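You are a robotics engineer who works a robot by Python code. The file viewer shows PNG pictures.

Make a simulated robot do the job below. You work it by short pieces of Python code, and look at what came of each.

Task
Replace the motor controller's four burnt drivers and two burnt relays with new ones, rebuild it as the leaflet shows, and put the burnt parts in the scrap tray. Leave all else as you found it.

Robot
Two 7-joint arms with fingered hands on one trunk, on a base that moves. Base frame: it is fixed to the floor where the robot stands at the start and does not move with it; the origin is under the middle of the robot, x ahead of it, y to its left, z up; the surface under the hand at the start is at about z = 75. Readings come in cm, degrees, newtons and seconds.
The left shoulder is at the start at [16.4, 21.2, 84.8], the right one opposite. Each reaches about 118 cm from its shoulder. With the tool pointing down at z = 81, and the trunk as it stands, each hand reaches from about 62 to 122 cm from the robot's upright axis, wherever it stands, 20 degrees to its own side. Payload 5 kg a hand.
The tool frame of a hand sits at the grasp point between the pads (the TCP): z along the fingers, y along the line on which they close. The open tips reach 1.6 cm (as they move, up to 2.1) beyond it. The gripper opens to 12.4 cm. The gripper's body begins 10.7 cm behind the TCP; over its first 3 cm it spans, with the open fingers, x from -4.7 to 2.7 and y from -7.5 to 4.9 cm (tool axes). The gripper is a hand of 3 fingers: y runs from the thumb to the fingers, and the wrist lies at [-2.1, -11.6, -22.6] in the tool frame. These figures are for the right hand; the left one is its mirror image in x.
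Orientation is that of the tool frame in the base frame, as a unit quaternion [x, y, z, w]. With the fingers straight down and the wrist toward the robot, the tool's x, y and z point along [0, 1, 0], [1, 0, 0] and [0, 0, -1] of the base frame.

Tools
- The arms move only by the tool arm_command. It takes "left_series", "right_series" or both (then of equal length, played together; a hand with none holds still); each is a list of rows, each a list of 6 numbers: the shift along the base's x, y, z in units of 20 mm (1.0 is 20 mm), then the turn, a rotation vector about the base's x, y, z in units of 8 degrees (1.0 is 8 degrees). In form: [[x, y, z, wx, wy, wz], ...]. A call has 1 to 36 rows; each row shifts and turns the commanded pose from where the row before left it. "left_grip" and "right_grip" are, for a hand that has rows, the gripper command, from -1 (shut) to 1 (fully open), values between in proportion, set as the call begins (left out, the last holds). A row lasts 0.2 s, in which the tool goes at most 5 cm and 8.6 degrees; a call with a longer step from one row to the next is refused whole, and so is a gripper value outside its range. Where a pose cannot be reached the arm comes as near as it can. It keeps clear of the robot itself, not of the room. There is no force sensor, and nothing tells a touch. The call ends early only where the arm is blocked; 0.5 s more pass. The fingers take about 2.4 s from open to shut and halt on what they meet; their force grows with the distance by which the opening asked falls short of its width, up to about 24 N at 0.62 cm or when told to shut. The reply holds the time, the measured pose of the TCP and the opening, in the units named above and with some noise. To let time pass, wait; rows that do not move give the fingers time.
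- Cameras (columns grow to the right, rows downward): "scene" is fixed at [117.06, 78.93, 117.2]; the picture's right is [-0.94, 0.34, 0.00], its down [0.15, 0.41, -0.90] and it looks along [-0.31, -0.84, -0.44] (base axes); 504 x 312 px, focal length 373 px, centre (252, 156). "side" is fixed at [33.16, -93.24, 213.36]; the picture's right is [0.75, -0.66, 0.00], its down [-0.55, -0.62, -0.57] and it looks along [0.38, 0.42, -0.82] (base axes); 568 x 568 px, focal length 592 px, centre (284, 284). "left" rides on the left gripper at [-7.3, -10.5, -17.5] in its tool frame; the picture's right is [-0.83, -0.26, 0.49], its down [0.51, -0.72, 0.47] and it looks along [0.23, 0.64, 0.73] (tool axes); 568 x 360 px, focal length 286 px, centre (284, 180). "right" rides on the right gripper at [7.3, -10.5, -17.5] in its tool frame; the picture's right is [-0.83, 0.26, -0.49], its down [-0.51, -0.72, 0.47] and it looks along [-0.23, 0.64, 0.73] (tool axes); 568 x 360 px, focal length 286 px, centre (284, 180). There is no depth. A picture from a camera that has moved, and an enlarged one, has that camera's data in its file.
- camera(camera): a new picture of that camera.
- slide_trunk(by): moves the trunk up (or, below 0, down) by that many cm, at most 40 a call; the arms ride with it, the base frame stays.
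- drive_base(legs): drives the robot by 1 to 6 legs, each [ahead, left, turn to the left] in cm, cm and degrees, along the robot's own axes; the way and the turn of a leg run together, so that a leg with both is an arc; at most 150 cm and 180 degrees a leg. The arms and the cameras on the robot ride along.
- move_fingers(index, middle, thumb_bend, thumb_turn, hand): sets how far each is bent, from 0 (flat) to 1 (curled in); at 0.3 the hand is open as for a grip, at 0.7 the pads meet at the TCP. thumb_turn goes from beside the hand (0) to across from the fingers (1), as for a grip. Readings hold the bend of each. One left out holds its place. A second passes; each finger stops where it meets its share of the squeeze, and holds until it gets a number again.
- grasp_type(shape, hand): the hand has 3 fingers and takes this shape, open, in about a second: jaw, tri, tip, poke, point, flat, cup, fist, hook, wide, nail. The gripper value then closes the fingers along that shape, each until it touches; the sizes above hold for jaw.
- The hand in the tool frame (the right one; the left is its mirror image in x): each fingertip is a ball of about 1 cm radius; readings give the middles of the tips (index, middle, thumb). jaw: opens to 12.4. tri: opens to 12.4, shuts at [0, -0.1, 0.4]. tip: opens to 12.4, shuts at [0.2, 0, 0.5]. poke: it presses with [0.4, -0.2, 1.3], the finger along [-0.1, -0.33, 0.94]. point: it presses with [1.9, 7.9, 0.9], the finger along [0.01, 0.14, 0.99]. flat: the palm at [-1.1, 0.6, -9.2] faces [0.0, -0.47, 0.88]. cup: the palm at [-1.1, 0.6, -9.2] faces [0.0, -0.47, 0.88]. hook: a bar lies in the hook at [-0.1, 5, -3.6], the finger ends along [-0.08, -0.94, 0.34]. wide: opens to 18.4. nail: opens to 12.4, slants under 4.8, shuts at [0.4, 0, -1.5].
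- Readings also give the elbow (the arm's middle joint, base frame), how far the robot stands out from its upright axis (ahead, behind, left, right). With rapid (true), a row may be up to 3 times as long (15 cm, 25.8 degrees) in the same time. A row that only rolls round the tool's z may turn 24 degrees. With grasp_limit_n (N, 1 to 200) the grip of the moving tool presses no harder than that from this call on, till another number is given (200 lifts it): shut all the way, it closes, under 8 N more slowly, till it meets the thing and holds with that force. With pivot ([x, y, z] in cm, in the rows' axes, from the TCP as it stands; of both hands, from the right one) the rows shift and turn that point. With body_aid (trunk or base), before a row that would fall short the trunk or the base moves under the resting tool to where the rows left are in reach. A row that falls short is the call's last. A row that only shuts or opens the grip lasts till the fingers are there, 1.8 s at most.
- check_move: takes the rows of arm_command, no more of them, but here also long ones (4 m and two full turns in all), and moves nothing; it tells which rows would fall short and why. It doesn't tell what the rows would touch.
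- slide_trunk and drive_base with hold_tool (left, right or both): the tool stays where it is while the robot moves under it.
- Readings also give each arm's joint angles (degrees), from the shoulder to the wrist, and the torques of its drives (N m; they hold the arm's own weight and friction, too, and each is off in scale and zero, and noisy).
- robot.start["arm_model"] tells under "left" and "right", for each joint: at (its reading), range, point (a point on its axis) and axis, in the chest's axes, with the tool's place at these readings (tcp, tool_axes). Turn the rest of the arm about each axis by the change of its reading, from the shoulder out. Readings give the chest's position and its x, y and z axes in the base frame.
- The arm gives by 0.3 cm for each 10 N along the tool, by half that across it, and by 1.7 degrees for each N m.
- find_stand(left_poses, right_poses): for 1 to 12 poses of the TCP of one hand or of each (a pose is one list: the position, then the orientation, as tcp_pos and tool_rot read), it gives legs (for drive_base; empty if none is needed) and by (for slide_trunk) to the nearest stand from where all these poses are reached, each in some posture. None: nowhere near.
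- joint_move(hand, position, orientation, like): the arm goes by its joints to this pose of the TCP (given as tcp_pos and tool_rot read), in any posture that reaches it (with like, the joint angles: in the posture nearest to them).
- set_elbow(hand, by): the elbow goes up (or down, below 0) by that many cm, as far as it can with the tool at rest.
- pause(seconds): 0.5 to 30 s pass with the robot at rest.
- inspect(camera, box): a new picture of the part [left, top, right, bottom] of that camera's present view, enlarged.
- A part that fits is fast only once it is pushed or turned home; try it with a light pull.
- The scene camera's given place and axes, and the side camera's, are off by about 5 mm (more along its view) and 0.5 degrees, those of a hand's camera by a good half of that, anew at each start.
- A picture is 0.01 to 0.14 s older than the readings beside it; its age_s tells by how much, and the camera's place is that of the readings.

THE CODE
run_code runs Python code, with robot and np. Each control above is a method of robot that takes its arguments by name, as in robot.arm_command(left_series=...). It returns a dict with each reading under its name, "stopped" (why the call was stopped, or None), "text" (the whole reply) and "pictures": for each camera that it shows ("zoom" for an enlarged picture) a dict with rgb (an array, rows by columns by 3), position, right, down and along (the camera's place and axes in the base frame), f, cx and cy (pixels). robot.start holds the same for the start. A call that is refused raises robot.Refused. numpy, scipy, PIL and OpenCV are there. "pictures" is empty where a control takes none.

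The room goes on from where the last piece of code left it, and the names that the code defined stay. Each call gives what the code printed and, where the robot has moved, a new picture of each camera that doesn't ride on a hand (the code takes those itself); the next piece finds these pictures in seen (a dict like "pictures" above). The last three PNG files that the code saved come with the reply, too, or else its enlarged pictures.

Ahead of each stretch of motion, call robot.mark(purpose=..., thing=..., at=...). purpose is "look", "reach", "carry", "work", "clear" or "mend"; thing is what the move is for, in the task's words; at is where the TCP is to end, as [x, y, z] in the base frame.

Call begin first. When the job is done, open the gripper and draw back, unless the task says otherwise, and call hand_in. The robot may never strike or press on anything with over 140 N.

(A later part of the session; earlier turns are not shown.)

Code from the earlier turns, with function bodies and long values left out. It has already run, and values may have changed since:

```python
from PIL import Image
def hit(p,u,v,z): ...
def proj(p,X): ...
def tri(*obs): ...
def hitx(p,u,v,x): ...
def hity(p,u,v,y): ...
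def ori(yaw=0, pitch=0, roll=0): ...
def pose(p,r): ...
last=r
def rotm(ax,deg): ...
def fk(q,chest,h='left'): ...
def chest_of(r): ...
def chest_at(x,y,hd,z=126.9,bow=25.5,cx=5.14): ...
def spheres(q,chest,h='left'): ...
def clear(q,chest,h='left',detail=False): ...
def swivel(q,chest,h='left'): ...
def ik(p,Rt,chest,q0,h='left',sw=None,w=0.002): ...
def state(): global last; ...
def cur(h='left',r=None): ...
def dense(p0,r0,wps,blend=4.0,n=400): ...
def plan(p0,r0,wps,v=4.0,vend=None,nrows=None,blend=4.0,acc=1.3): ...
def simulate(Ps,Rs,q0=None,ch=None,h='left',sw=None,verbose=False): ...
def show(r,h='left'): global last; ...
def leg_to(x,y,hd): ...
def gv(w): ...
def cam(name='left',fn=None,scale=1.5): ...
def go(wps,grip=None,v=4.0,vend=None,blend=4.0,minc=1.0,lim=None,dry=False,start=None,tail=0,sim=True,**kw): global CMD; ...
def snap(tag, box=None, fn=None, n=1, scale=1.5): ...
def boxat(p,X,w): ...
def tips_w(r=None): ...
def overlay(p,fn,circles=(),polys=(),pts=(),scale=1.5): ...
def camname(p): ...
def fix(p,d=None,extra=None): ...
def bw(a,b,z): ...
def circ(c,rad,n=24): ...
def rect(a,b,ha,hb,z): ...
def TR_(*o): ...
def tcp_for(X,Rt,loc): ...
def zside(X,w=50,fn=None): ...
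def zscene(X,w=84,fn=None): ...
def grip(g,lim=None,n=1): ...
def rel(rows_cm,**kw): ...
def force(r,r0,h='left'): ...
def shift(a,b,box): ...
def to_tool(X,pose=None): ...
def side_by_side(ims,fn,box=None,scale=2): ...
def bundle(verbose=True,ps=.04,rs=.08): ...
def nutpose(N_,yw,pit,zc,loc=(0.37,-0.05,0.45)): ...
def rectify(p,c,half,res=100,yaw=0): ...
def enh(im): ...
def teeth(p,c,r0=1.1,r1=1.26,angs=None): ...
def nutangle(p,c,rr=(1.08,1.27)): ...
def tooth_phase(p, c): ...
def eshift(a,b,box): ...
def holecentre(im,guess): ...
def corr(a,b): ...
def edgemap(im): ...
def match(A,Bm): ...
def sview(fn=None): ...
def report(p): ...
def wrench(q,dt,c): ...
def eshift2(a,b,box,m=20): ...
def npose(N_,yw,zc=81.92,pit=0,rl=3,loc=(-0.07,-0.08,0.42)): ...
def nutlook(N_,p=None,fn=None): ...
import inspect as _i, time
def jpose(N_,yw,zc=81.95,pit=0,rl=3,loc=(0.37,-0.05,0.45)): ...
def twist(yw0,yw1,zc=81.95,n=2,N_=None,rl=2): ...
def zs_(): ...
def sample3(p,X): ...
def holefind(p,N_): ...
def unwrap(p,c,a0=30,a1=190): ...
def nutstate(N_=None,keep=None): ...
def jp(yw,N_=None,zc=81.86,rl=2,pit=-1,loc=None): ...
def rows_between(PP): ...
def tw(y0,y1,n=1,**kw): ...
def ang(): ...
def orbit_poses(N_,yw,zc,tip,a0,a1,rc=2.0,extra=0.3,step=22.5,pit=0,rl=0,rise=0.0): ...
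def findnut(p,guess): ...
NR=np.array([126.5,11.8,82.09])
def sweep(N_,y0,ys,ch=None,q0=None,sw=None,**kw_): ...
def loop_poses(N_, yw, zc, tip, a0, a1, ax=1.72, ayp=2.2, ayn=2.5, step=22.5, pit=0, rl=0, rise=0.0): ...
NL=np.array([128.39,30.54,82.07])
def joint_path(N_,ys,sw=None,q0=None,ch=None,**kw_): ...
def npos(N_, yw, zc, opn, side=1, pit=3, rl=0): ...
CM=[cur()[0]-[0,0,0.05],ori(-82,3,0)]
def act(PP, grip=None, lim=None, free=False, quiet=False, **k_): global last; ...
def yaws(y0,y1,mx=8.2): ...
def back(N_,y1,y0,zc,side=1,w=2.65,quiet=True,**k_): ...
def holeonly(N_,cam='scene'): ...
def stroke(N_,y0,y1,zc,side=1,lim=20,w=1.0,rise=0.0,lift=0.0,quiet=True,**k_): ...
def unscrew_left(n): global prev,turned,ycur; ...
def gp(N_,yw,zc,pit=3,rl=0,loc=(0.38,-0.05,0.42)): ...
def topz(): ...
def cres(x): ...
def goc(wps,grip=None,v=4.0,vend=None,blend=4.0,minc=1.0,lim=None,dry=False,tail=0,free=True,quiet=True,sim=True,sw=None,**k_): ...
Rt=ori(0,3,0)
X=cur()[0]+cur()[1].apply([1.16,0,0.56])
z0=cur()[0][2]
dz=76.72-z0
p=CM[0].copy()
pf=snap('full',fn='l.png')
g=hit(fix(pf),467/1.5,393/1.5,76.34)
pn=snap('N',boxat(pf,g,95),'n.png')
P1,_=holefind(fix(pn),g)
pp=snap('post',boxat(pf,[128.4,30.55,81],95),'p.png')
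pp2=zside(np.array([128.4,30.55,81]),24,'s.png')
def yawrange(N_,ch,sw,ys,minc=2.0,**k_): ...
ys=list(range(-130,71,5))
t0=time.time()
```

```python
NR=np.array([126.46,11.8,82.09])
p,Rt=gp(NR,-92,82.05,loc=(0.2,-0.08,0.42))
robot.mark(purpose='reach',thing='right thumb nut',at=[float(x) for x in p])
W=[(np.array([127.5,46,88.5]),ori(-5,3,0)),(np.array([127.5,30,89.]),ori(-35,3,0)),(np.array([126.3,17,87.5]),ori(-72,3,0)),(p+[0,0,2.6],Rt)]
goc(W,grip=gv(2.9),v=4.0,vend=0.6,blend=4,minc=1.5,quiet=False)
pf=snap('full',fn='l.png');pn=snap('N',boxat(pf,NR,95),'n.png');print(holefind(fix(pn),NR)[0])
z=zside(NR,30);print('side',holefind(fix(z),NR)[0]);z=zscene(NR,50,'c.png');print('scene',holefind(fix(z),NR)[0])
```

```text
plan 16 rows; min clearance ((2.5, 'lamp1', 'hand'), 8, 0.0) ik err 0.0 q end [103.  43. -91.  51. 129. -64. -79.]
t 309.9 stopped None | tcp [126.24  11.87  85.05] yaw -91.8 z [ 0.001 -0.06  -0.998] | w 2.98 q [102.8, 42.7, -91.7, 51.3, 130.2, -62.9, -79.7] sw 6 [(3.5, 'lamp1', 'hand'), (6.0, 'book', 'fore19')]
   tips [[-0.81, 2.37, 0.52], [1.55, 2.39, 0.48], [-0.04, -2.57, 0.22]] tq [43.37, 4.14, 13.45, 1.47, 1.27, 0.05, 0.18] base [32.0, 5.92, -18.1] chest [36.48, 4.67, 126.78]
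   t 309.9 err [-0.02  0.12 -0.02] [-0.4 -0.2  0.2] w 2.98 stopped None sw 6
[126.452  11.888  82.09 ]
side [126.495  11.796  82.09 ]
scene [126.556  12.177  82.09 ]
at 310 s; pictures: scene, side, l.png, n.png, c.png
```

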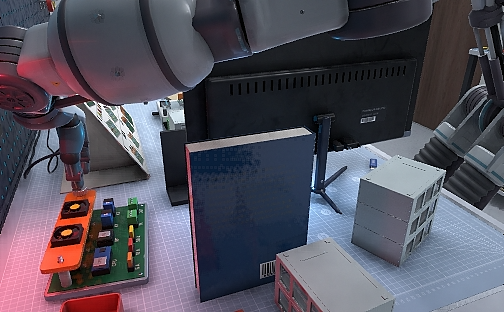

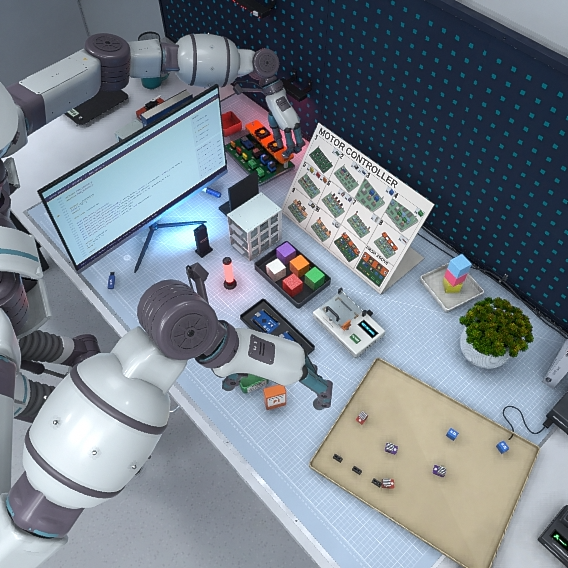

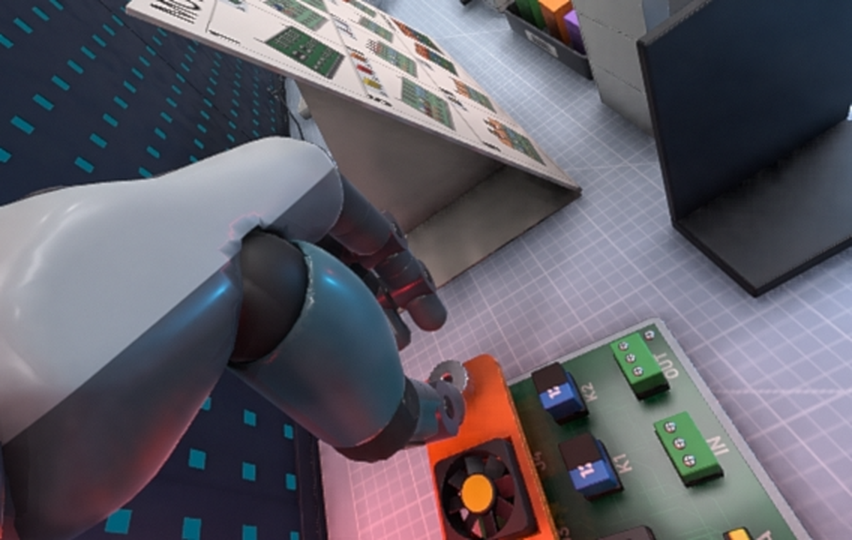

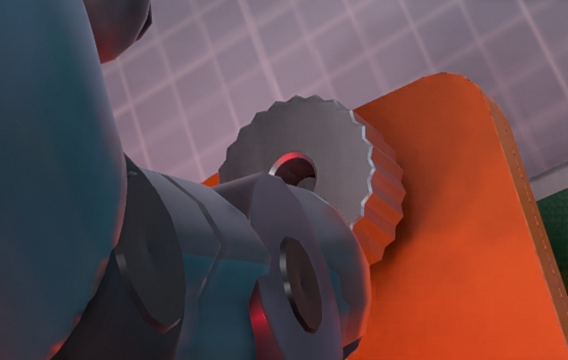

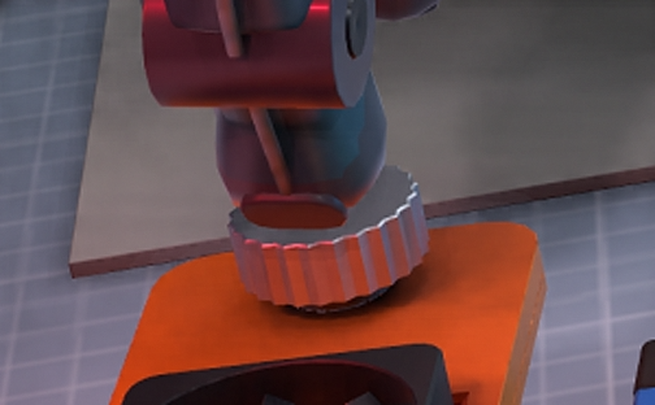

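```python
NR=np.array([126.46,11.83,82.09]);LT=(0.15,-0.1,0.42)
def ang(N_=None):
    N_=NL if N_ is None else N_
    T=tips_w();d=T-N_;print('  bend',last['left_bend'],'ang',np.degrees(np.arctan2(d[:,1],d[:,0])).round(0),'rad',np.hypot(d[:,0],d[:,1]).round(2),'z',T[:,2].round(2),'nut in tool',(cur()[1].inv().apply(N_-cur()[0]))[:2].round(2),'thumb x',last['left_fingertips'][2][0])
goc([gp(NR,-92,82.0,pit=3.5,loc=LT)],v=1.2,vend=0.3,sim=False);ang(NR);r0=last
act([tuple(CM)]*3,grip=gv(0.6),lim=200,quiet=True);ang(NR);IM=[nutlook(NR)[1]]
robot.mark(purpose='work',thing='right thumb nut (loosen)',at=[float(x) for x in gp(NR,-26,82.0)[0]])
yw=-92
for i in range(4):
    act([gp(NR,yw+5,81.97,pit=3.5,loc=LT),gp(NR,yw+11,81.97,pit=3.5,loc=LT)],quiet=True);yw+=11;ang(NR);IM.append(nutlook(NR)[1]);F=force(last,r0);print('  F',F.round(1))
    if last['left_fingertips'][2][0]<-0.6 or tips_w()[:,2].max()>82.6:break
Image.fromarray(np.hstack(IM)).save('n.png');z=zside(NR,30,'s.png')
```

```text
t 310.9 err [-0.01  0.06  0.15] [ 0.2 -0.2  0.1] w 2.99 stopped None sw 7
  bend [0.61, 0.61, 0.61, 1.0] ang [-114.  -62.   93.] rad [2.6  2.8  2.55] z [82.2  82.24 82.21] nut in tool [ 0.16 -0.04] thumb x -0.04
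   t 312.2 err [0.07 0.19 0.02] [ 0.1 -0.  -0.1] w 1.74 stopped None sw 7
  bend [0.66, 0.66, 0.64, 1.0] ang [-123.  -51.   89.] rad [1.7  1.99 1.94] z [82.16 82.22 82.08] nut in tool [0.09 0.11] thumb x 0.07
hole offset (x,y) [0.05  0.015] tooth phase 8.0 contrast 0.26
   t 313.2 err [-0.27  0.19  0.18] [-0.1 -0.1 -0.2] w 1.65 stopped None sw 8
  bend [0.67, 0.66, 0.64, 1.0] ang [-123.  -48.  101.] rad [1.8  1.92 2.08] z [82.32 82.3  82.13] nut in tool [0.39 0.12] thumb x 0.3
hole offset (x,y) [-0.058  0.062] tooth phase 8.5 contrast 0.30
  F [ 4.3 -4.9 -1.7]
   t 314.2 err [-0.3   0.17  0.13] [-0.   0.1 -0.4] w 1.53 stopped None sw 11
  bend [0.7, 0.67, 0.65, 1.0] ang [-120.  -30.  120.] rad [1.62 1.71 1.82] z [82.29 82.27 82.16] nut in tool [0.38 0.16] thumb x 0.04
hole offset (x,y) [0.054 0.008] tooth phase 9.75 contrast 0.22
  F [ 8.5 -5.9 -2.4]
   t 315.1 err [-0.46 -0.32 -0.02] [-0.   0.2 -0.5] w 1.2 stopped None sw 15
  bend [0.71, 0.68, 0.67, 0.98] ang [-119.  -29. -176.] rad [1.84 1.8  1.96] z [82.17 82.11 82.22] nut in tool [ 0.71 -0.13] thumb x -1.05
hole offset (x,y) [-0.138  0.346] tooth phase 5.0 contrast 0.03
  F [13.8 -0.3 -2.1]
at 315 s; pictures: scene, side, n.png, s.png
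```

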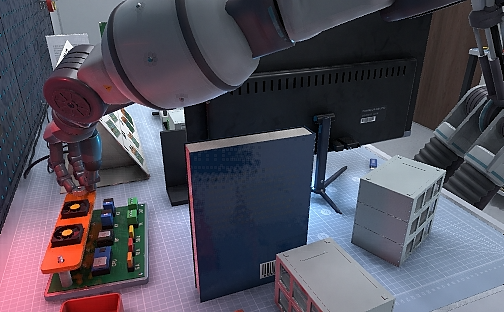

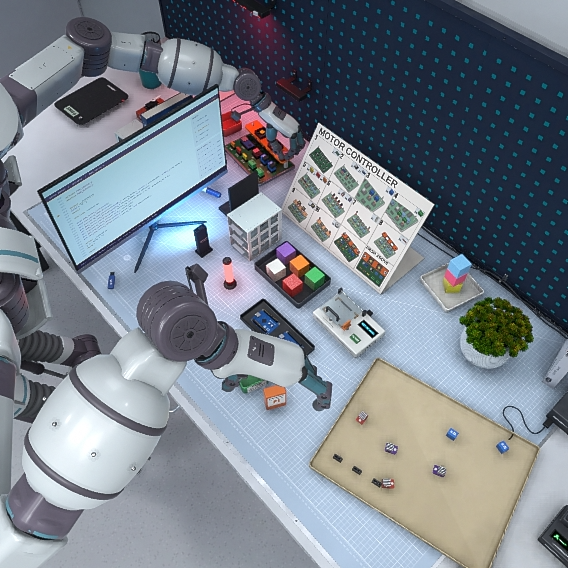

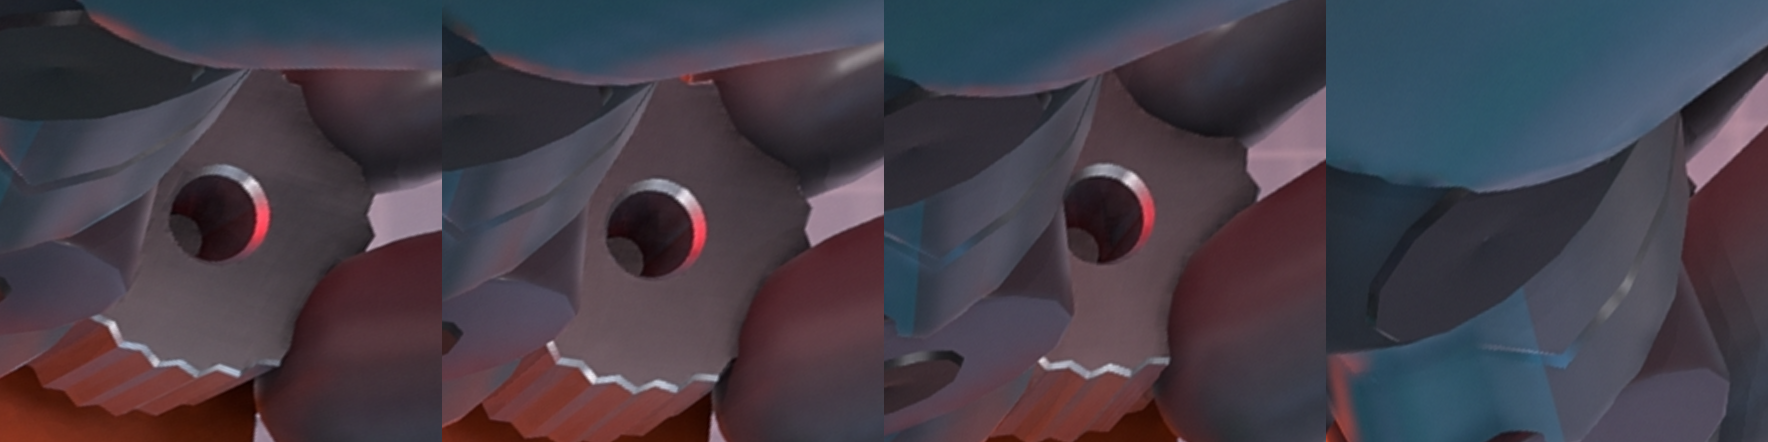

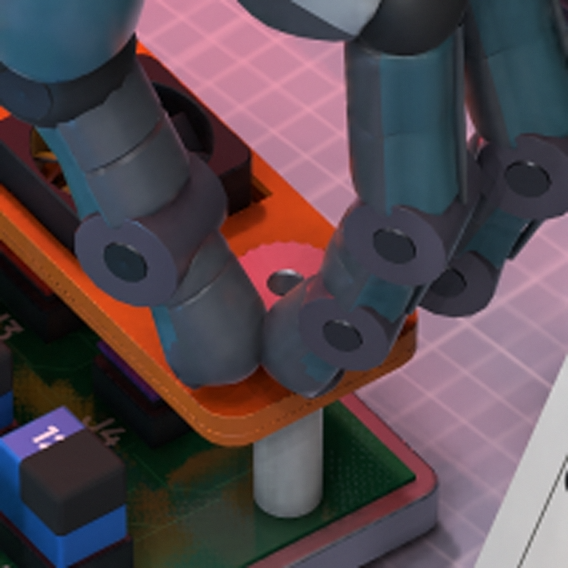

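```python
def tight_stroke(N_,y0,n,step=8,zc=81.75,lx=0.0,ly=0.0,sgn=1,pit=3.5,ff=-0.0,ycur=None,w=0.3):
    global yw
    yc=yw;robot.mark(purpose='reach',thing='thumb nut (fresh grip)',at=[float(x) for x in gp(N_,y0,zc)[0]])
    lo=(0.3,-0.08,0.42);PP=[gp(N_,yc,82.2,pit=pit,loc=lo),gp(N_,yc+0.3*np.sign(y0-yc+1e-6),82.3,pit=pit,loc=lo)]
    if abs(y0-yc)>3:PP+=[gp(N_,y,82.3,pit=pit,loc=lo) for y in yaws(yc,y0)]
    PP+=[gp(N_,y0,82.05,pit=pit,loc=(lx+0.15,ly,0.42))]
    act(PP,grip=gv(2.75),free=False,quiet=True);r0=last;yw=y0
    ph0=nutlook(N_)[2]
    act([gp(N_,y0,82.0,pit=pit,loc=(lx+0.1,ly,0.42)),gp(N_,y0,zc+0.1,pit=pit,loc=(lx,ly,0.42)),gp(N_,y0,zc,pit=pit,loc=(lx,ly,0.42))],grip=gv(w),lim=200,quiet=True);ang(N_);print('  F',force(last,r0).round(1))
    robot.mark(purpose='work',thing='thumb nut (loosen)' if sgn>0 else 'thumb nut (tighten)',at=[float(x) for x in gp(N_,y0+sgn*n*step,zc)[0]])
    IM=[]
    for i in range(n):
        yw+=sgn*step;act([gp(N_,yw,zc,pit=pit,loc=(lx+ff*min(1,(i+1)/2),ly,0.42))],quiet=True);ang(N_);IM.append(nutlook(N_)[1]);F=force(last,r0);print('  F',F.round(1))
        if abs(last['left_fingertips'][2][0])>0.62 or tips_w()[:,2].max()>82.6 or np.hypot(*F[:2])>15:break
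    Image.fromarray(np.hstack(IM[-4:])).save('n.png')
tight_stroke(NR,-88,7,ff=-0.12)
```

```text
t 317.1 err [0.01 0.09 0.12] [-0.3 -0.1 -0.3] w 2.83 stopped None sw 7
hole offset (x,y) [-0.019  0.05 ] tooth phase 11.75 contrast 0.47
   t 318.6 err [-0.19  0.09  0.46] [ 0.2  0.1 -0.4] w 1.56 stopped None sw 7
  bend [0.66, 0.66, 0.65, 1.0] ang [-121.  -46.   99.] rad [1.77 2.08 2.04] z [82.22 82.31 82.22] nut in tool [0.19 0.09] thumb x -0.07
  F [ 4.2 -3.4 -5.3]
   t 319.2 err [-0.29  0.04  0.45] [ 0.3 -0.  -0.5] w 1.48 stopped None sw 8
  bend [0.66, 0.66, 0.65, 1.0] ang [-117.  -38.  104.] rad [1.88 2.01 1.9 ] z [82.18 82.3  82.26] nut in tool [0.22 0.09] thumb x 0.07
hole offset (x,y) [0.108 0.042] tooth phase 11.75 contrast 0.29
  F [ 5.4 -3.2 -3.8]
   t 319.9 err [-0.49  0.03  0.35] [ 0.1  0.2 -0.5] w 1.48 stopped None sw 11
  bend [0.68, 0.66, 0.64, 1.0] ang [-119.  -30.  109.] rad [1.7  1.87 2.04] z [82.16 82.2  82.05] nut in tool [0.34 0.17] thumb x 0.28
hole offset (x,y) [ 0.2   -0.031] tooth phase 12.25 contrast 0.32
  F [10.9 -2.1 -3.9]
   t 320.4 err [-0.45 -0.13  0.36] [ 0.4  0.2 -0.9] w 1.49 stopped None sw 13
  bend [0.69, 0.66, 0.64, 1.0] ang [-114.  -27.  114.] rad [1.85 1.91 1.95] z [82.16 82.26 82.19] nut in tool [0.34 0.08] thumb x 0.37
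hole offset (x,y) [-0.1   -0.023] tooth phase 13.5 contrast 0.29
  F [11.3 -1.8 -5.9]
   t 321.0 err [-0.4  -0.19  0.32] [ 0.1  0.2 -0.5] w 1.44 stopped None sw 16
  bend [0.69, 0.67, 0.65, 1.0] ang [-104.  -18.  129.] rad [1.84 1.88 1.66] z [82.13 82.21 82.01] nut in tool [0.31 0.06] thumb x 0.16
hole offset (x,y) [ 0.065 -0.146] tooth phase 4.25 contrast 0.31
  F [14.1 -2.2 -6.8]
   t 321.6 err [-0.36 -0.51  0.14] [ 0.1  0.4 -0.5] w 1.28 stopped None sw 22
  bend [0.7, 0.69, 0.67, 0.97] ang [ -99.  -10. -158.] rad [1.86 1.78 1.92] z [82.02 82.08 82.16] nut in tool [ 0.49 -0.13] thumb x -1.32
hole offset (x,y) [-0.162  0.3  ] tooth phase 5.25 contrast 0.07
  F [12.1  6.4 -5.3]
at 322 s; pictures: scene, side, n.png
```

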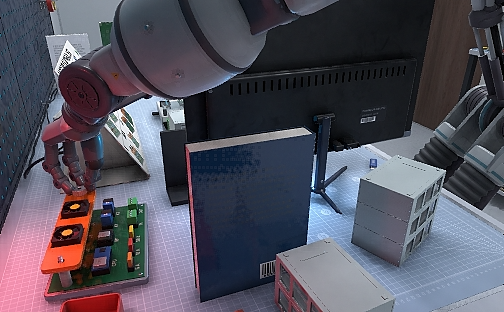

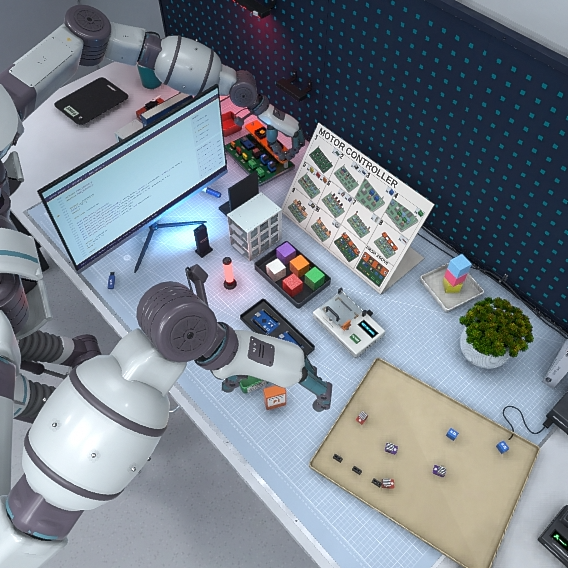

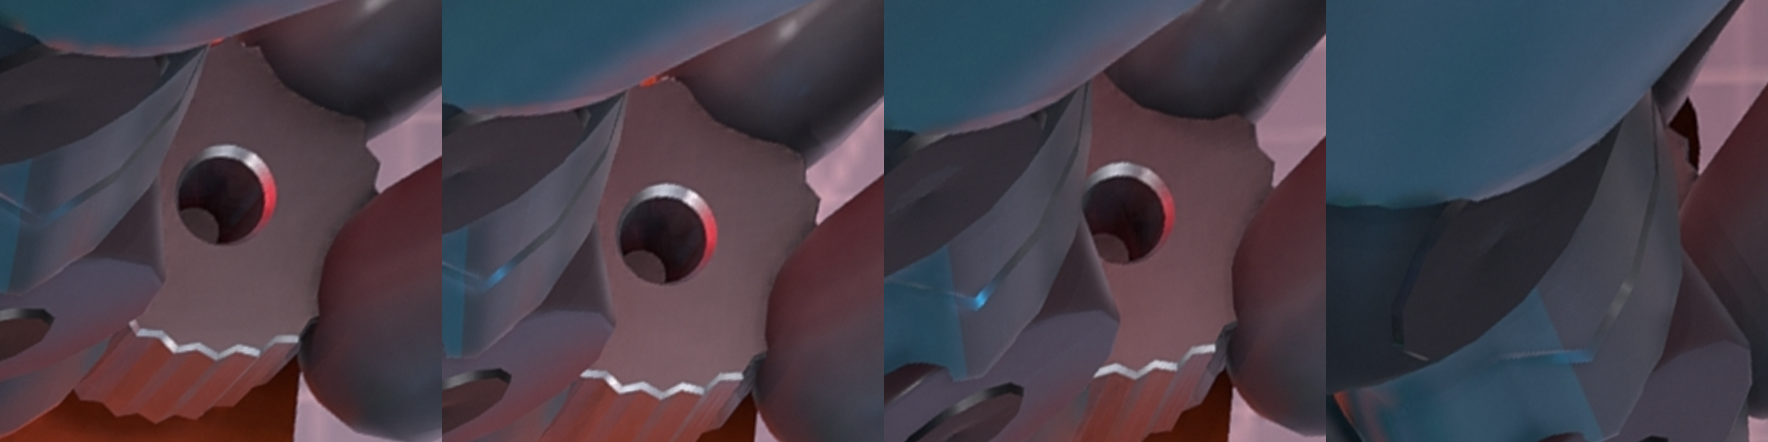

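```python
tight_stroke(NR,-88,7,lx=-0.05,ff=-0.15,zc=81.7)
z=zside(NR,30);print('side',holefind(fix(z),NR)[0])
```

```text
t 323.8 err [-0.05  0.04  0.13] [-0.3  0.2 -0.2] w 2.92 stopped None sw 6
hole offset (x,y) [ 0.069 -0.088] tooth phase 14.25 contrast 0.42
   t 325.1 err [-0.12 -0.02  0.51] [ 0.2  0.2 -0.2] w 1.55 stopped None sw 6
  bend [0.65, 0.66, 0.64, 1.0] ang [-119.  -44.   96.] rad [2.08 2.21 2.16] z [82.25 82.25 82.09] nut in tool [ 0.07 -0.02] thumb x -0.07
  F [ 2.5 -2.9 -8. ]
   t 325.8 err [-0.18  0.    0.51] [ 0.3 -0.2 -0.2] w 1.55 stopped None sw 9
  bend [0.65, 0.66, 0.64, 1.0] ang [-111.  -35.   97.] rad [2.03 2.17 2.17] z [82.24 82.25 82.17] nut in tool [0.05 0.03] thumb x 0.14
hole offset (x,y) [-0.    -0.012] tooth phase 14.25 contrast 0.41
  F [ 2.4 -1.8 -6.9]
   t 326.4 err [-0.07  0.02  0.46] [ 0.1 -0.  -0.3] w 1.56 stopped None sw 10
  bend [0.64, 0.67, 0.64, 1.0] ang [-98. -23.  97.] rad [1.93 2.21 2.  ] z [82.19 82.07 82.15] nut in tool [-0.14  0.04] thumb x 0.23
hole offset (x,y) [-0.015 -0.081] tooth phase 14.75 contrast 0.39
  F [ 2.7 -2.2 -5.5]
   t 327.0 err [-0.09 -0.03  0.43] [ 0.1 -0.1 -0.5] w 1.59 stopped None sw 13
  bend [0.65, 0.67, 0.64, 1.0] ang [-91. -16. 100.] rad [1.97 2.13 2.1 ] z [82.17 82.1  82.07] nut in tool [-0.11  0.01] thumb x 0.45
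hole offset (x,y) [0.108 0.058] tooth phase 14.75 contrast 0.43
  F [ 4.2 -1.5 -7. ]
   t 327.7 err [-0.11 -0.14  0.28] [ 0.2 -0.1 -0.6] w 1.46 stopped None sw 17
  bend [0.65, 0.68, 0.64, 1.0] ang [-84.  -7. 107.] rad [2.07 2.06 1.95] z [82.01 82.06 81.95] nut in tool [-0.03 -0.05] thumb x 0.52
hole offset (x,y) [-0.023 -0.008] tooth phase 0.0 contrast 0.38
  F [ 5.2 -2.8 -8.7]
   t 328.4 err [ 0.02 -0.07  0.35] [ 0.2  0.2 -0.6] w 1.48 stopped None sw 22
  bend [0.65, 0.69, 0.64, 1.0] ang [-72.   5. 109.] rad [2.02 2.11 1.91] z [82.08 82.1  82.19] nut in tool [-0.17 -0.06] thumb x 0.57
hole offset (x,y) [ 0.038 -0.035] tooth phase 0.25 contrast 0.43
  F [ 5.9 -5.  -9.7]
   t 329.2 err [ 0.01 -0.08  0.32] [ 0.3  0.  -0.4] w 1.34 stopped None sw 30
  bend [0.65, 0.7, 0.64, 1.0] ang [-64.  17. 111.] rad [1.92 2.15 1.84] z [82.05 82.22 82.14] nut in tool [-0.15 -0.05] thumb x 0.72
hole offset (x,y) [ 0.104 -0.008] tooth phase 3.25 contrast 0.41
  F [ 11.   -7.2 -15.4]
side [126.568  11.818  82.09 ]
at 329 s; pictures: scene, side, n.png
```

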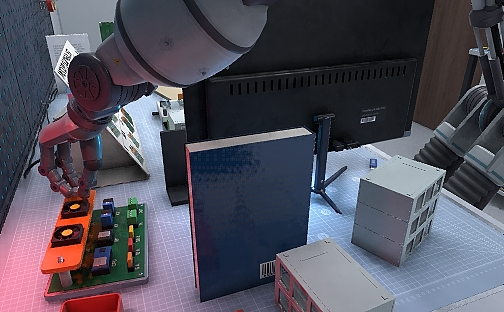

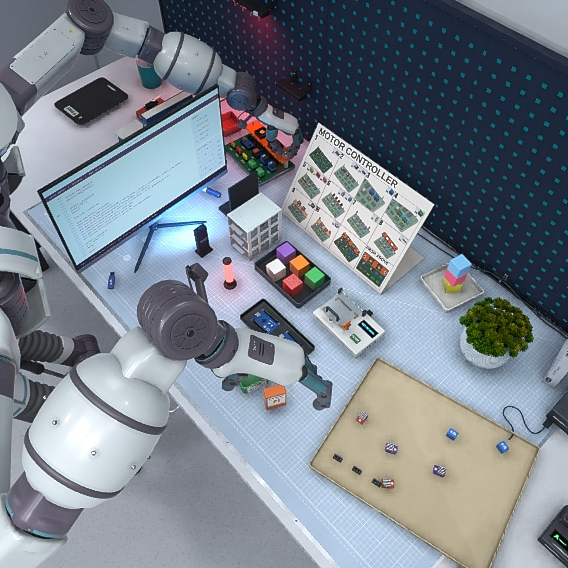

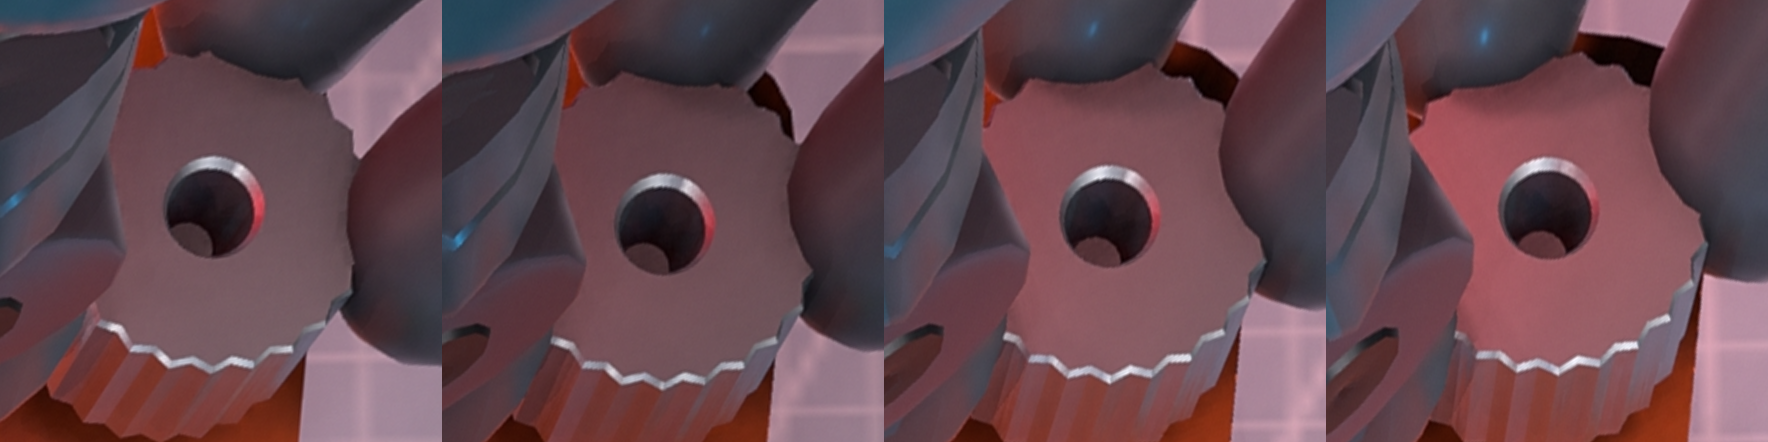

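```python
def tight_stroke(N_,y0,n,step=8,zc=81.8,lx=0.12,ly=0.0,sgn=1,pit=3.5,ff=-0.3,w=0.3):
    global yw
    yc=yw;robot.mark(purpose='reach',thing='thumb nut (fresh grip)',at=[float(x) for x in gp(N_,y0,zc)[0]])
    lo=(0.3,-0.08,0.42);PP=[gp(N_,yc,82.2,pit=pit,loc=lo),gp(N_,yc+0.3*np.sign(y0-yc+1e-6),82.3,pit=pit,loc=lo)]
    if abs(y0-yc)>3:PP+=[gp(N_,y,82.3,pit=pit,loc=lo) for y in yaws(yc,y0)]
    PP+=[gp(N_,y0,82.05,pit=pit,loc=(lx+0.1,ly,0.42))]
    act(PP,grip=gv(2.75),free=False,quiet=True);r0=last;yw=y0
    ph0=nutlook(N_)[2]
    act([gp(N_,y0,z,pit=pit,loc=(lx,ly,0.42)) for z in np.linspace(82.0,zc,5)],grip=gv(w),lim=200,quiet=True);ang(N_);print('  F',force(last,r0).round(1))
    robot.mark(purpose='work',thing='thumb nut (loosen)' if sgn>0 else 'thumb nut (tighten)',at=[float(x) for x in gp(N_,y0+sgn*n*step,zc)[0]])
    IM=[];l=lx
    for i in range(n):
        xn=(cur()[1].inv().apply(N_-cur()[0]))[0]
        if i>0 and sgn>0:l=float(np.clip(l-0.8*(xn-0.24),lx+ff,lx+0.15))
        yw+=sgn*step;act([gp(N_,yw,zc,pit=pit,loc=(l,ly,0.42))],quiet=True);ang(N_);IM.append(nutlook(N_)[1]);F=force(last,r0);print('  l %.2f F'%l,F.round(1))
        if abs(last['left_fingertips'][2][0])>0.75 or tips_w()[:,2].max()>82.6 or np.hypot(*F[:2])>16:break
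    Image.fromarray(np.hstack(IM[-4:])).save('n.png')
tight_stroke(NR,-90,8)
z=zside(NR,30);print('side',holefind(fix(z),NR)[0])
```

```text
t 331.7 err [0.   0.06 0.11] [ 0.3 -0.  -0.2] w 2.78 stopped None sw 6
hole offset (x,y) [-0.065  0.031] tooth phase 3.25 contrast 0.45
   t 333.1 err [-0.1   0.17  0.21] [ 0.5  0.2 -0.1] w 1.53 stopped None sw 7
  bend [0.66, 0.66, 0.65, 1.0] ang [-127.  -45.   99.] rad [1.67 2.   2.01] z [82.03 82.13 82.04] nut in tool [0.22 0.18] thumb x -0.09
  F [ 3.2 -2.1 -2.7]
   t 333.8 err [-0.1   0.16  0.3 ] [ 0.3  0.3 -0.4] w 1.5 stopped None sw 7
  bend [0.67, 0.66, 0.65, 1.0] ang [-120.  -36.   98.] rad [1.64 2.02 1.98] z [82.22 82.22 82.14] nut in tool [0.2  0.17] thumb x 0.17
hole offset (x,y) [0.015 0.092] tooth phase 3.75 contrast 0.30
  l 0.12 F [ 6.8 -3.6 -4.7]
   t 334.4 err [-0.18  0.02  0.19] [ 0.3  0.  -0.5] w 1.46 stopped None sw 10
  bend [0.68, 0.66, 0.65, 1.0] ang [-114.  -35.  100.] rad [1.68 2.18 1.91] z [82.07 82.18 82.05] nut in tool [0.33 0.07] thumb x 0.52
hole offset (x,y) [0.1   0.004] tooth phase 4.25 contrast 0.33
  l 0.15 F [ 9.1 -5.1 -5.6]
   t 335.0 err [-0.17  0.1   0.33] [ 0.2  0.1 -0.5] w 1.47 stopped None sw 12
  bend [0.68, 0.66, 0.64, 1.0] ang [-112.  -23.  109.] rad [1.65 2.19 2.03] z [82.23 82.32 82.11] nut in tool [0.2  0.16] thumb x 0.36
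hole offset (x,y) [-0.008  0.012] tooth phase 9.25 contrast 0.29
  l 0.08 F [ 7.6 -3.2 -4.6]
   t 335.6 err [-0.27  0.03  0.41] [ 0.4  0.  -0.5] w 1.47 stopped None sw 15
  bend [0.68, 0.66, 0.64, 1.0] ang [-107.  -18.  125.] rad [1.74 2.1  1.97] z [82.3  82.4  82.28] nut in tool [0.33 0.16] thumb x 0.2
hole offset (x,y) [0.096 0.069] tooth phase 2.0 contrast 0.34
  l 0.11 F [ 9.  -3.6 -7.6]
   t 336.3 err [-0.08 -0.09  0.26] [ 0.3  0.1 -0.5] w 1.46 stopped None sw 21
  bend [0.68, 0.66, 0.64, 1.0] ang [-88.  -8. 135.] rad [1.82 2.22 1.8 ] z [82.13 82.14 82.07] nut in tool [ 0.16 -0.02] thumb x -0.02
hole offset (x,y) [ 0.158 -0.1  ] tooth phase 1.25 contrast 0.34
  l 0.04 F [ 10.9  -3.7 -10.2]
   t 337.0 err [-0.09 -0.29  0.16] [-0.1 -0.  -0.2] w 1.45 stopped None sw 28
  bend [0.7, 0.67, 0.66, 0.97] ang [ -88.   -6. -162.] rad [1.93 1.98 1.91] z [82.08 82.11 82.22] nut in tool [ 0.38 -0.12] thumb x -1.28
hole offset (x,y) [ 0.373 -0.331] tooth phase 6.25 contrast 0.07
  l 0.11 F [10.2  2.8 -8.3]
side [126.572  11.818  82.09 ]
at 337 s; pictures: scene, side, n.png
```

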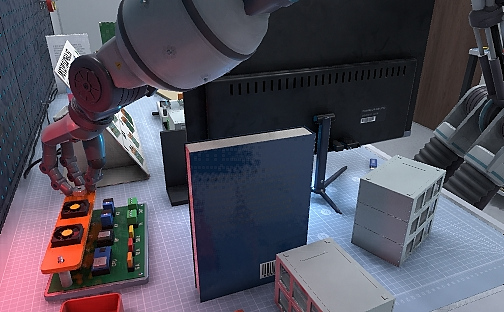

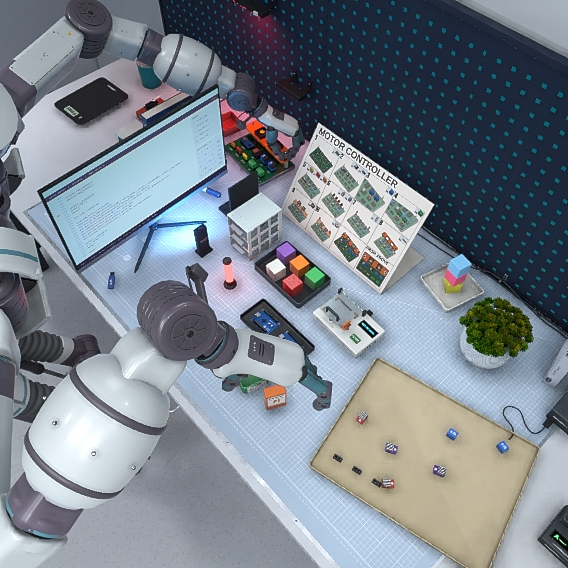

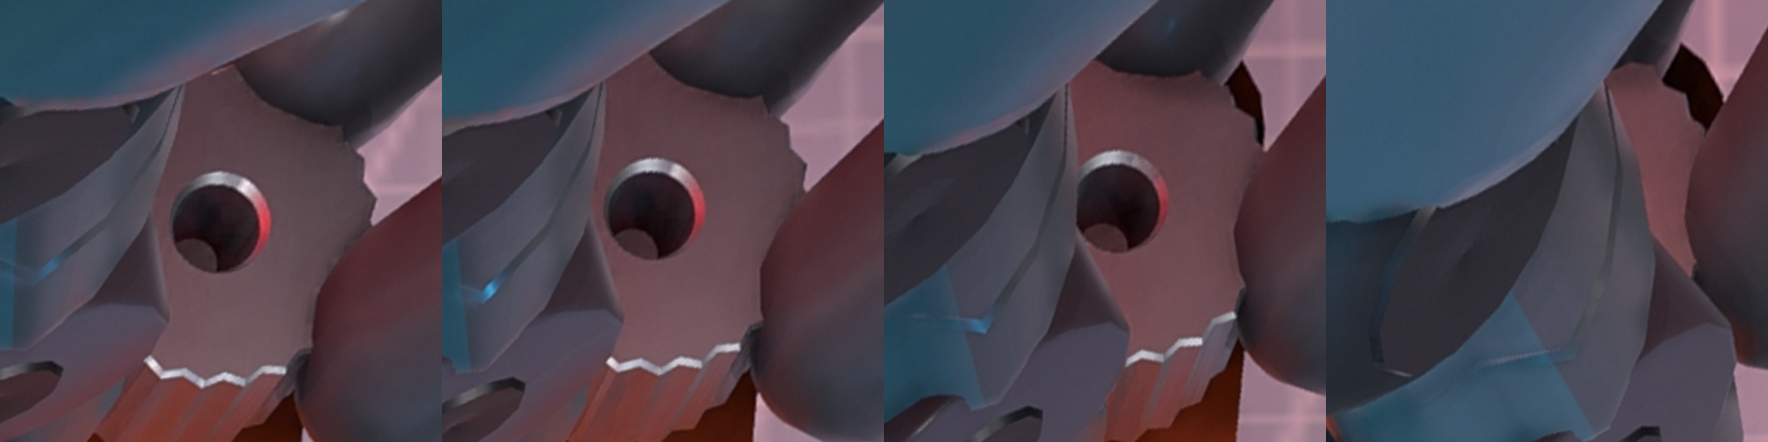

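```python
NR=np.array([126.52,11.83,82.09]);LR=(0.33,-0.08,0.42)
def stroke2(N_,y0,y1,zc,lim=16,w=1.0,rise=0.0,loc=LR):
    PP=[gp(N_,y0,zc,loc=loc),gp(N_,y0+0.3*np.sign(y1-y0),zc,loc=loc)]+[gp(N_,y,zc+rise*(y-y0)/(y1-y0),loc=loc) for y in yaws(y0,y1,8.5)]
    return act(PP,grip=gv(w),lim=lim,quiet=True)
def back2(N_,y1,y0,zc,w=2.7,loc=LR):
    PP=[gp(N_,y1-0.3*np.sign(y1-y0),zc,loc=loc),gp(N_,y1-0.6*np.sign(y1-y0),zc,loc=loc)]+[gp(N_,y,zc,loc=loc) for y in yaws(y1,y0,8.5)]
    return act(PP,grip=gv(w),free=True,quiet=True)
def side_rise(N_,guess,ref):
    z=zside(N_,26);p=fix(z);c,_=holefind(p,N_+[0,0,guess]);O=np.array(p['position']);d=c-O;c0=O+d*(N_[2]-O[2])/d[2]
    u=d[:2]/np.linalg.norm(d[:2]);e=c0[:2]-ref;return (e@u)*(-d[2]/np.linalg.norm(d[:2])),e@np.array([-u[1],u[0]]),z['rgb']
REFR=np.array([126.572,11.818])-0.016/0.93*np.array([0.66,0.75]);riseR=0.016;turnedR=60
def unscrew_right(n,stop=0.36):
    global yw,riseR,turnedR
    IM=[]
    for i in range(n):
        zc=max(82.22,82.09+riseR-0.3)
        robot.mark(purpose='reach',thing='right thumb nut (next stroke)',at=[float(x) for x in gp(NR,-93,zc)[0]])
        r=back2(NR,yw,-93,zc+0.1)
        if r['stopped']:break
        robot.mark(purpose='work',thing='right thumb nut (unscrew)',at=[float(x) for x in gp(NR,-26,zc)[0]])
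        r=stroke2(NR,-93,-26,zc);yw=-26;turnedR+=67;ang(NR)
        a,l,im=side_rise(NR,riseR,REFR);IM.append(im);print('turned',turnedR,'rise %.3f (+%.3f) lateral %.3f'%(a,a-riseR,l),clear(last['left_joint angles'],chest_of(last),'left',True)[0]);d=a-riseR;riseR=a
        if r['stopped'] or abs(l)>0.08 or a>stop or not -0.01<d<0.05 or tips_w()[:,2].max()>82.09+a+0.5:break
    Image.fromarray(np.hstack(IM[-3:])).save('c2.png')
unscrew_right(4)
```

```text
t 339.3 err [-0.03  0.04 -0.13] [ 0.  -0.2 -0.3] w 2.77 stopped None sw 7
   t 341.9 err [-0.09  0.01 -0.09] [-0.2  0.3 -0.1] w 1.63 stopped None sw 26
  bend [0.68, 0.66, 0.64, 1.0] ang [-67.  10. 165.] rad [1.95 2.02 1.85] z [82.17 82.1  82.19] nut in tool [0.36 0.  ] thumb x 0.01
turned 127 rise 0.034 (+0.018) lateral 0.004 (3.0, 'monitor', 'fore5')
   t 344.6 err [ 0.05 -0.03 -0.16] [-0.4  0.  -0.1] w 2.61 stopped None sw 4
   t 347.2 err [-0.01 -0.04  0.08] [-0.3  0.1 -0.3] w 1.45 stopped None sw 21
  bend [0.69, 0.66, 0.64, 1.0] ang [-69.   6. 164.] rad [1.85 2.12 1.79] z [82.37 82.32 82.33] nut in tool [ 0.37 -0.1 ] thumb x 0.04
turned 194 rise 0.047 (+0.013) lateral 0.005 (3.0, 'monitor', 'fore5')
   t 350.1 err [-0.03  0.06  0.02] [0.  0.  0.1] w 2.85 stopped None sw 4
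   t 352.7 err [-0.12 -0.05  0.02] [ 0.1  0.3 -0.1] w 1.58 stopped None sw 21
  bend [0.68, 0.66, 0.64, 1.0] ang [-71.  12. 165.] rad [1.96 1.93 1.97] z [82.29 82.37 82.28] nut in tool [ 0.43 -0.  ] thumb x 0.04
turned 261 rise 0.059 (+0.013) lateral 0.005 (2.9, 'monitor', 'fore5')
   t 355.5 err [-0.12 -0.06  0.05] [-0.2  0.3 -0.2] w 2.67 stopped None sw 2
   t 358.1 err [ 0.   -0.11 -0.  ] [-0.3  0.1  0.1] w 1.6 stopped None sw 19
  bend [0.68, 0.66, 0.64, 1.0] ang [-63.   8. 170.] rad [2.01 2.07 1.9 ] z [82.22 82.23 82.28] nut in tool [ 0.43 -0.14] thumb x -0.08
turned 328 rise 0.080 (+0.020) lateral 0.002 (2.9, 'monitor', 'fore5')
at 358 s; pictures: scene, side, c2.png
```

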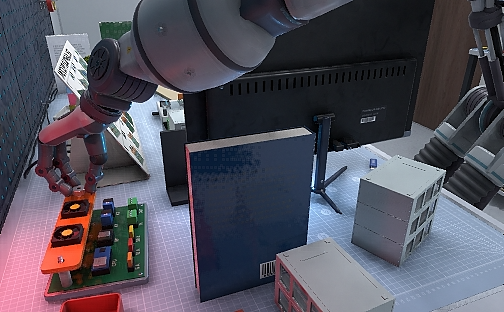

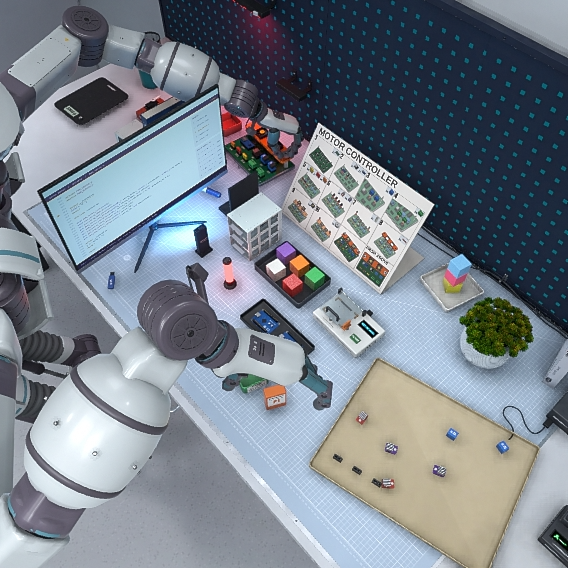

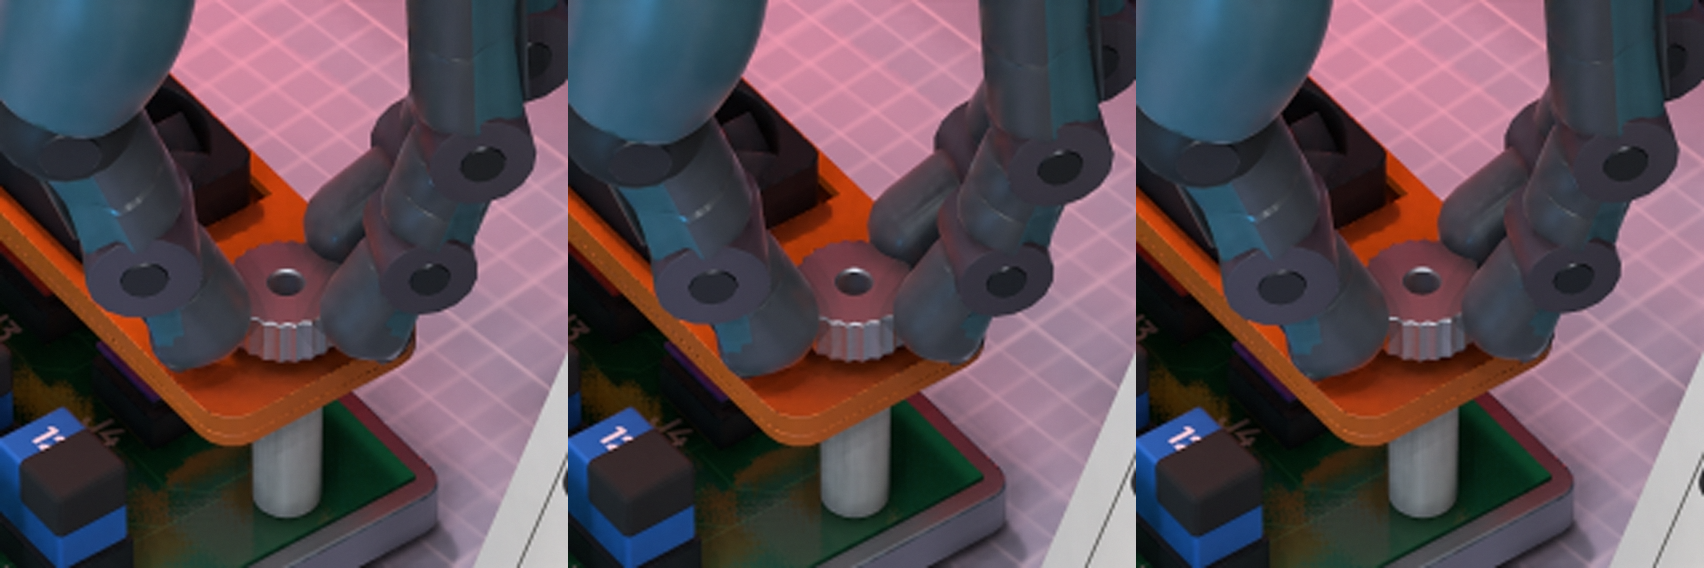

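```python
def unscrew_right(n,stop=0.36):
    global yw,riseR,turnedR
    IM=[]
    for i in range(n):
        zc=max(82.22,82.09+riseR-0.3)
        robot.mark(purpose='reach',thing='right thumb nut (next stroke)',at=[float(x) for x in gp(NR,-93,zc)[0]])
        r=back2(NR,yw,-93,zc+0.1);c1=clear(last['left_joint angles'],chest_of(last),'left',True)[0];yw=-93
        if r['stopped'] or c1[0]<1.5:print('near',c1);break
        robot.mark(purpose='work',thing='right thumb nut (unscrew)',at=[float(x) for x in gp(NR,-25,zc)[0]])
        r=stroke2(NR,-93,-24,zc);yw=-24;turnedR+=69
        a,l,im=side_rise(NR,riseR,REFR);IM.append(im);c2=clear(last['left_joint angles'],chest_of(last),'left',True)[0];print('turned',turnedR,'rise %.3f (+%.3f) lateral %.3f'%(a,a-riseR,l),c1,c2,tips_w()[:,2].round(2));d=a-riseR;riseR=a
        if r['stopped'] or abs(l)>0.08 or a>stop or not -0.01<d<0.05 or tips_w()[:,2].max()>82.09+a+0.5 or c2[0]<1.5:break
    Image.fromarray(np.hstack(IM[-3:])).save('c2.png')
unscrew_right(10)
```

```text
t 360.6 err [-0.03  0.04  0.12] [ 0.1 -0.1  0. ] w 2.84 stopped None sw 3
   t 363.3 err [0.   0.02 0.02] [-0.1  0.2  0.1] w 1.42 stopped None sw 18
turned 397 rise 0.100 (+0.020) lateral 0.002 (2.7, 'lamp1', 'hand') (2.7, 'monitor', 'fore5') [82.25 82.16 82.15]
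   t 366.0 err [ 0.08  0.19 -0.07] [ 0.  -0.1  0.2] w 2.81 stopped None sw 3
   t 368.6 err [-0.09  0.01 -0.02] [ 0.   0.3 -0.1] w 1.57 stopped None sw 19
turned 466 rise 0.113 (+0.013) lateral 0.005 (2.6, 'lamp1', 'hand') (2.7, 'monitor', 'fore5') [82.24 82.21 82.24]
   t 371.5 err [-0.09  0.   -0.02] [ 0.   0.1 -0.1] w 2.83 stopped None sw 3
   t 374.1 err [-0.06  0.05 -0.06] [0.1 0.2 0.1] w 1.73 stopped None sw 19
turned 535 rise 0.125 (+0.013) lateral 0.005 (2.5, 'lamp1', 'hand') (2.6, 'monitor', 'fore5') [82.28 82.27 82.23]
   t 376.9 err [0.01 0.05 0.01] [-0.2 -0.1  0. ] w 2.79 stopped None sw 3
   t 379.4 err [ 0.02 -0.02 -0.17] [-0.   0.4  0.2] w 1.77 stopped None sw 20
turned 604 rise 0.141 (+0.015) lateral 0.007 (2.7, 'lamp1', 'hand') (2.6, 'monitor', 'fore5') [82.12 82.15 82.01]
   t 382.0 err [ 0.01  0.   -0.01] [ 0.  -0.2  0. ] w 2.6 stopped None sw 3
   t 384.8 err [-0.26 -0.03 -0.08] [-0.1  0.1  0.1] w 1.72 stopped None sw 20
turned 673 rise 0.164 (+0.023) lateral 0.004 (2.6, 'lamp1', 'hand') (2.5, 'monitor', 'fore5') [82.22 82.28 82.16]
   t 387.6 err [-0.03 -0.05 -0.02] [0.  0.2 0.1] w 2.79 stopped None sw 3
   t 390.2 err [-0.02 -0.06 -0.04] [-0.1 -0.  -0.1] w 1.62 stopped None sw 20
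turned 742 rise 0.181 (+0.018) lateral -0.001 (2.6, 'lamp1', 'hand') (2.6, 'monitor', 'fore5') [82.28 82.27 82.17]
   t 393.0 err [-0.02  0.05 -0.1 ] [ 0.1 -0.2  0. ] w 2.66 stopped None sw 4
   t 395.6 err [-0.09  0.09 -0.12] [-0.3  0.2 -0.1] w 1.69 stopped None sw 21
turned 811 rise 0.196 (+0.015) lateral 0.002 (2.5, 'lamp1', 'hand') (2.7, 'monitor', 'fore5') [82.24 82.09 82.1 ]
   t 398.2 err [0.02 0.03 0.09] [-0.2  0.   0. ] w 2.66 stopped None sw 2
   t 400.7 err [0.05 0.01 0.07] [-0.4  0.3  0.1] w 1.45 stopped None sw 18
turned 880 rise 0.214 (+0.018) lateral -0.001 (2.5, 'lamp1', 'hand') (2.8, 'monitor', 'fore5') [82.45 82.35 82.27]
   t 403.5 err [ 0.03 -0.01  0.04] [-0.1  0.1 -0.2] w 2.64 stopped None sw 2
   t 406.1 err [-0.23 -0.02 -0.07] [0.  0.3 0.1] w 1.87 stopped None sw 18
turned 949 rise 0.236 (+0.023) lateral -0.001 (2.4, 'lamp1', 'hand') (2.6, 'monitor', 'fore5') [82.22 82.27 82.14]
   t 408.7 err [ 0.09 -0.09 -0.13] [ 0.1 -0.2  0. ] w 2.58 stopped None sw 3
   t 411.2 err [-0.16  0.05 -0.  ] [-0.   0.4  0.1] w 1.79 stopped None sw 18
turned 1018 rise 0.251 (+0.015) lateral 0.002 (2.6, 'lamp1', 'hand') (2.6, 'monitor', 'fore5') [82.33 82.27 82.3 ]
at 411 s; pictures: scene, side, c2.png
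```

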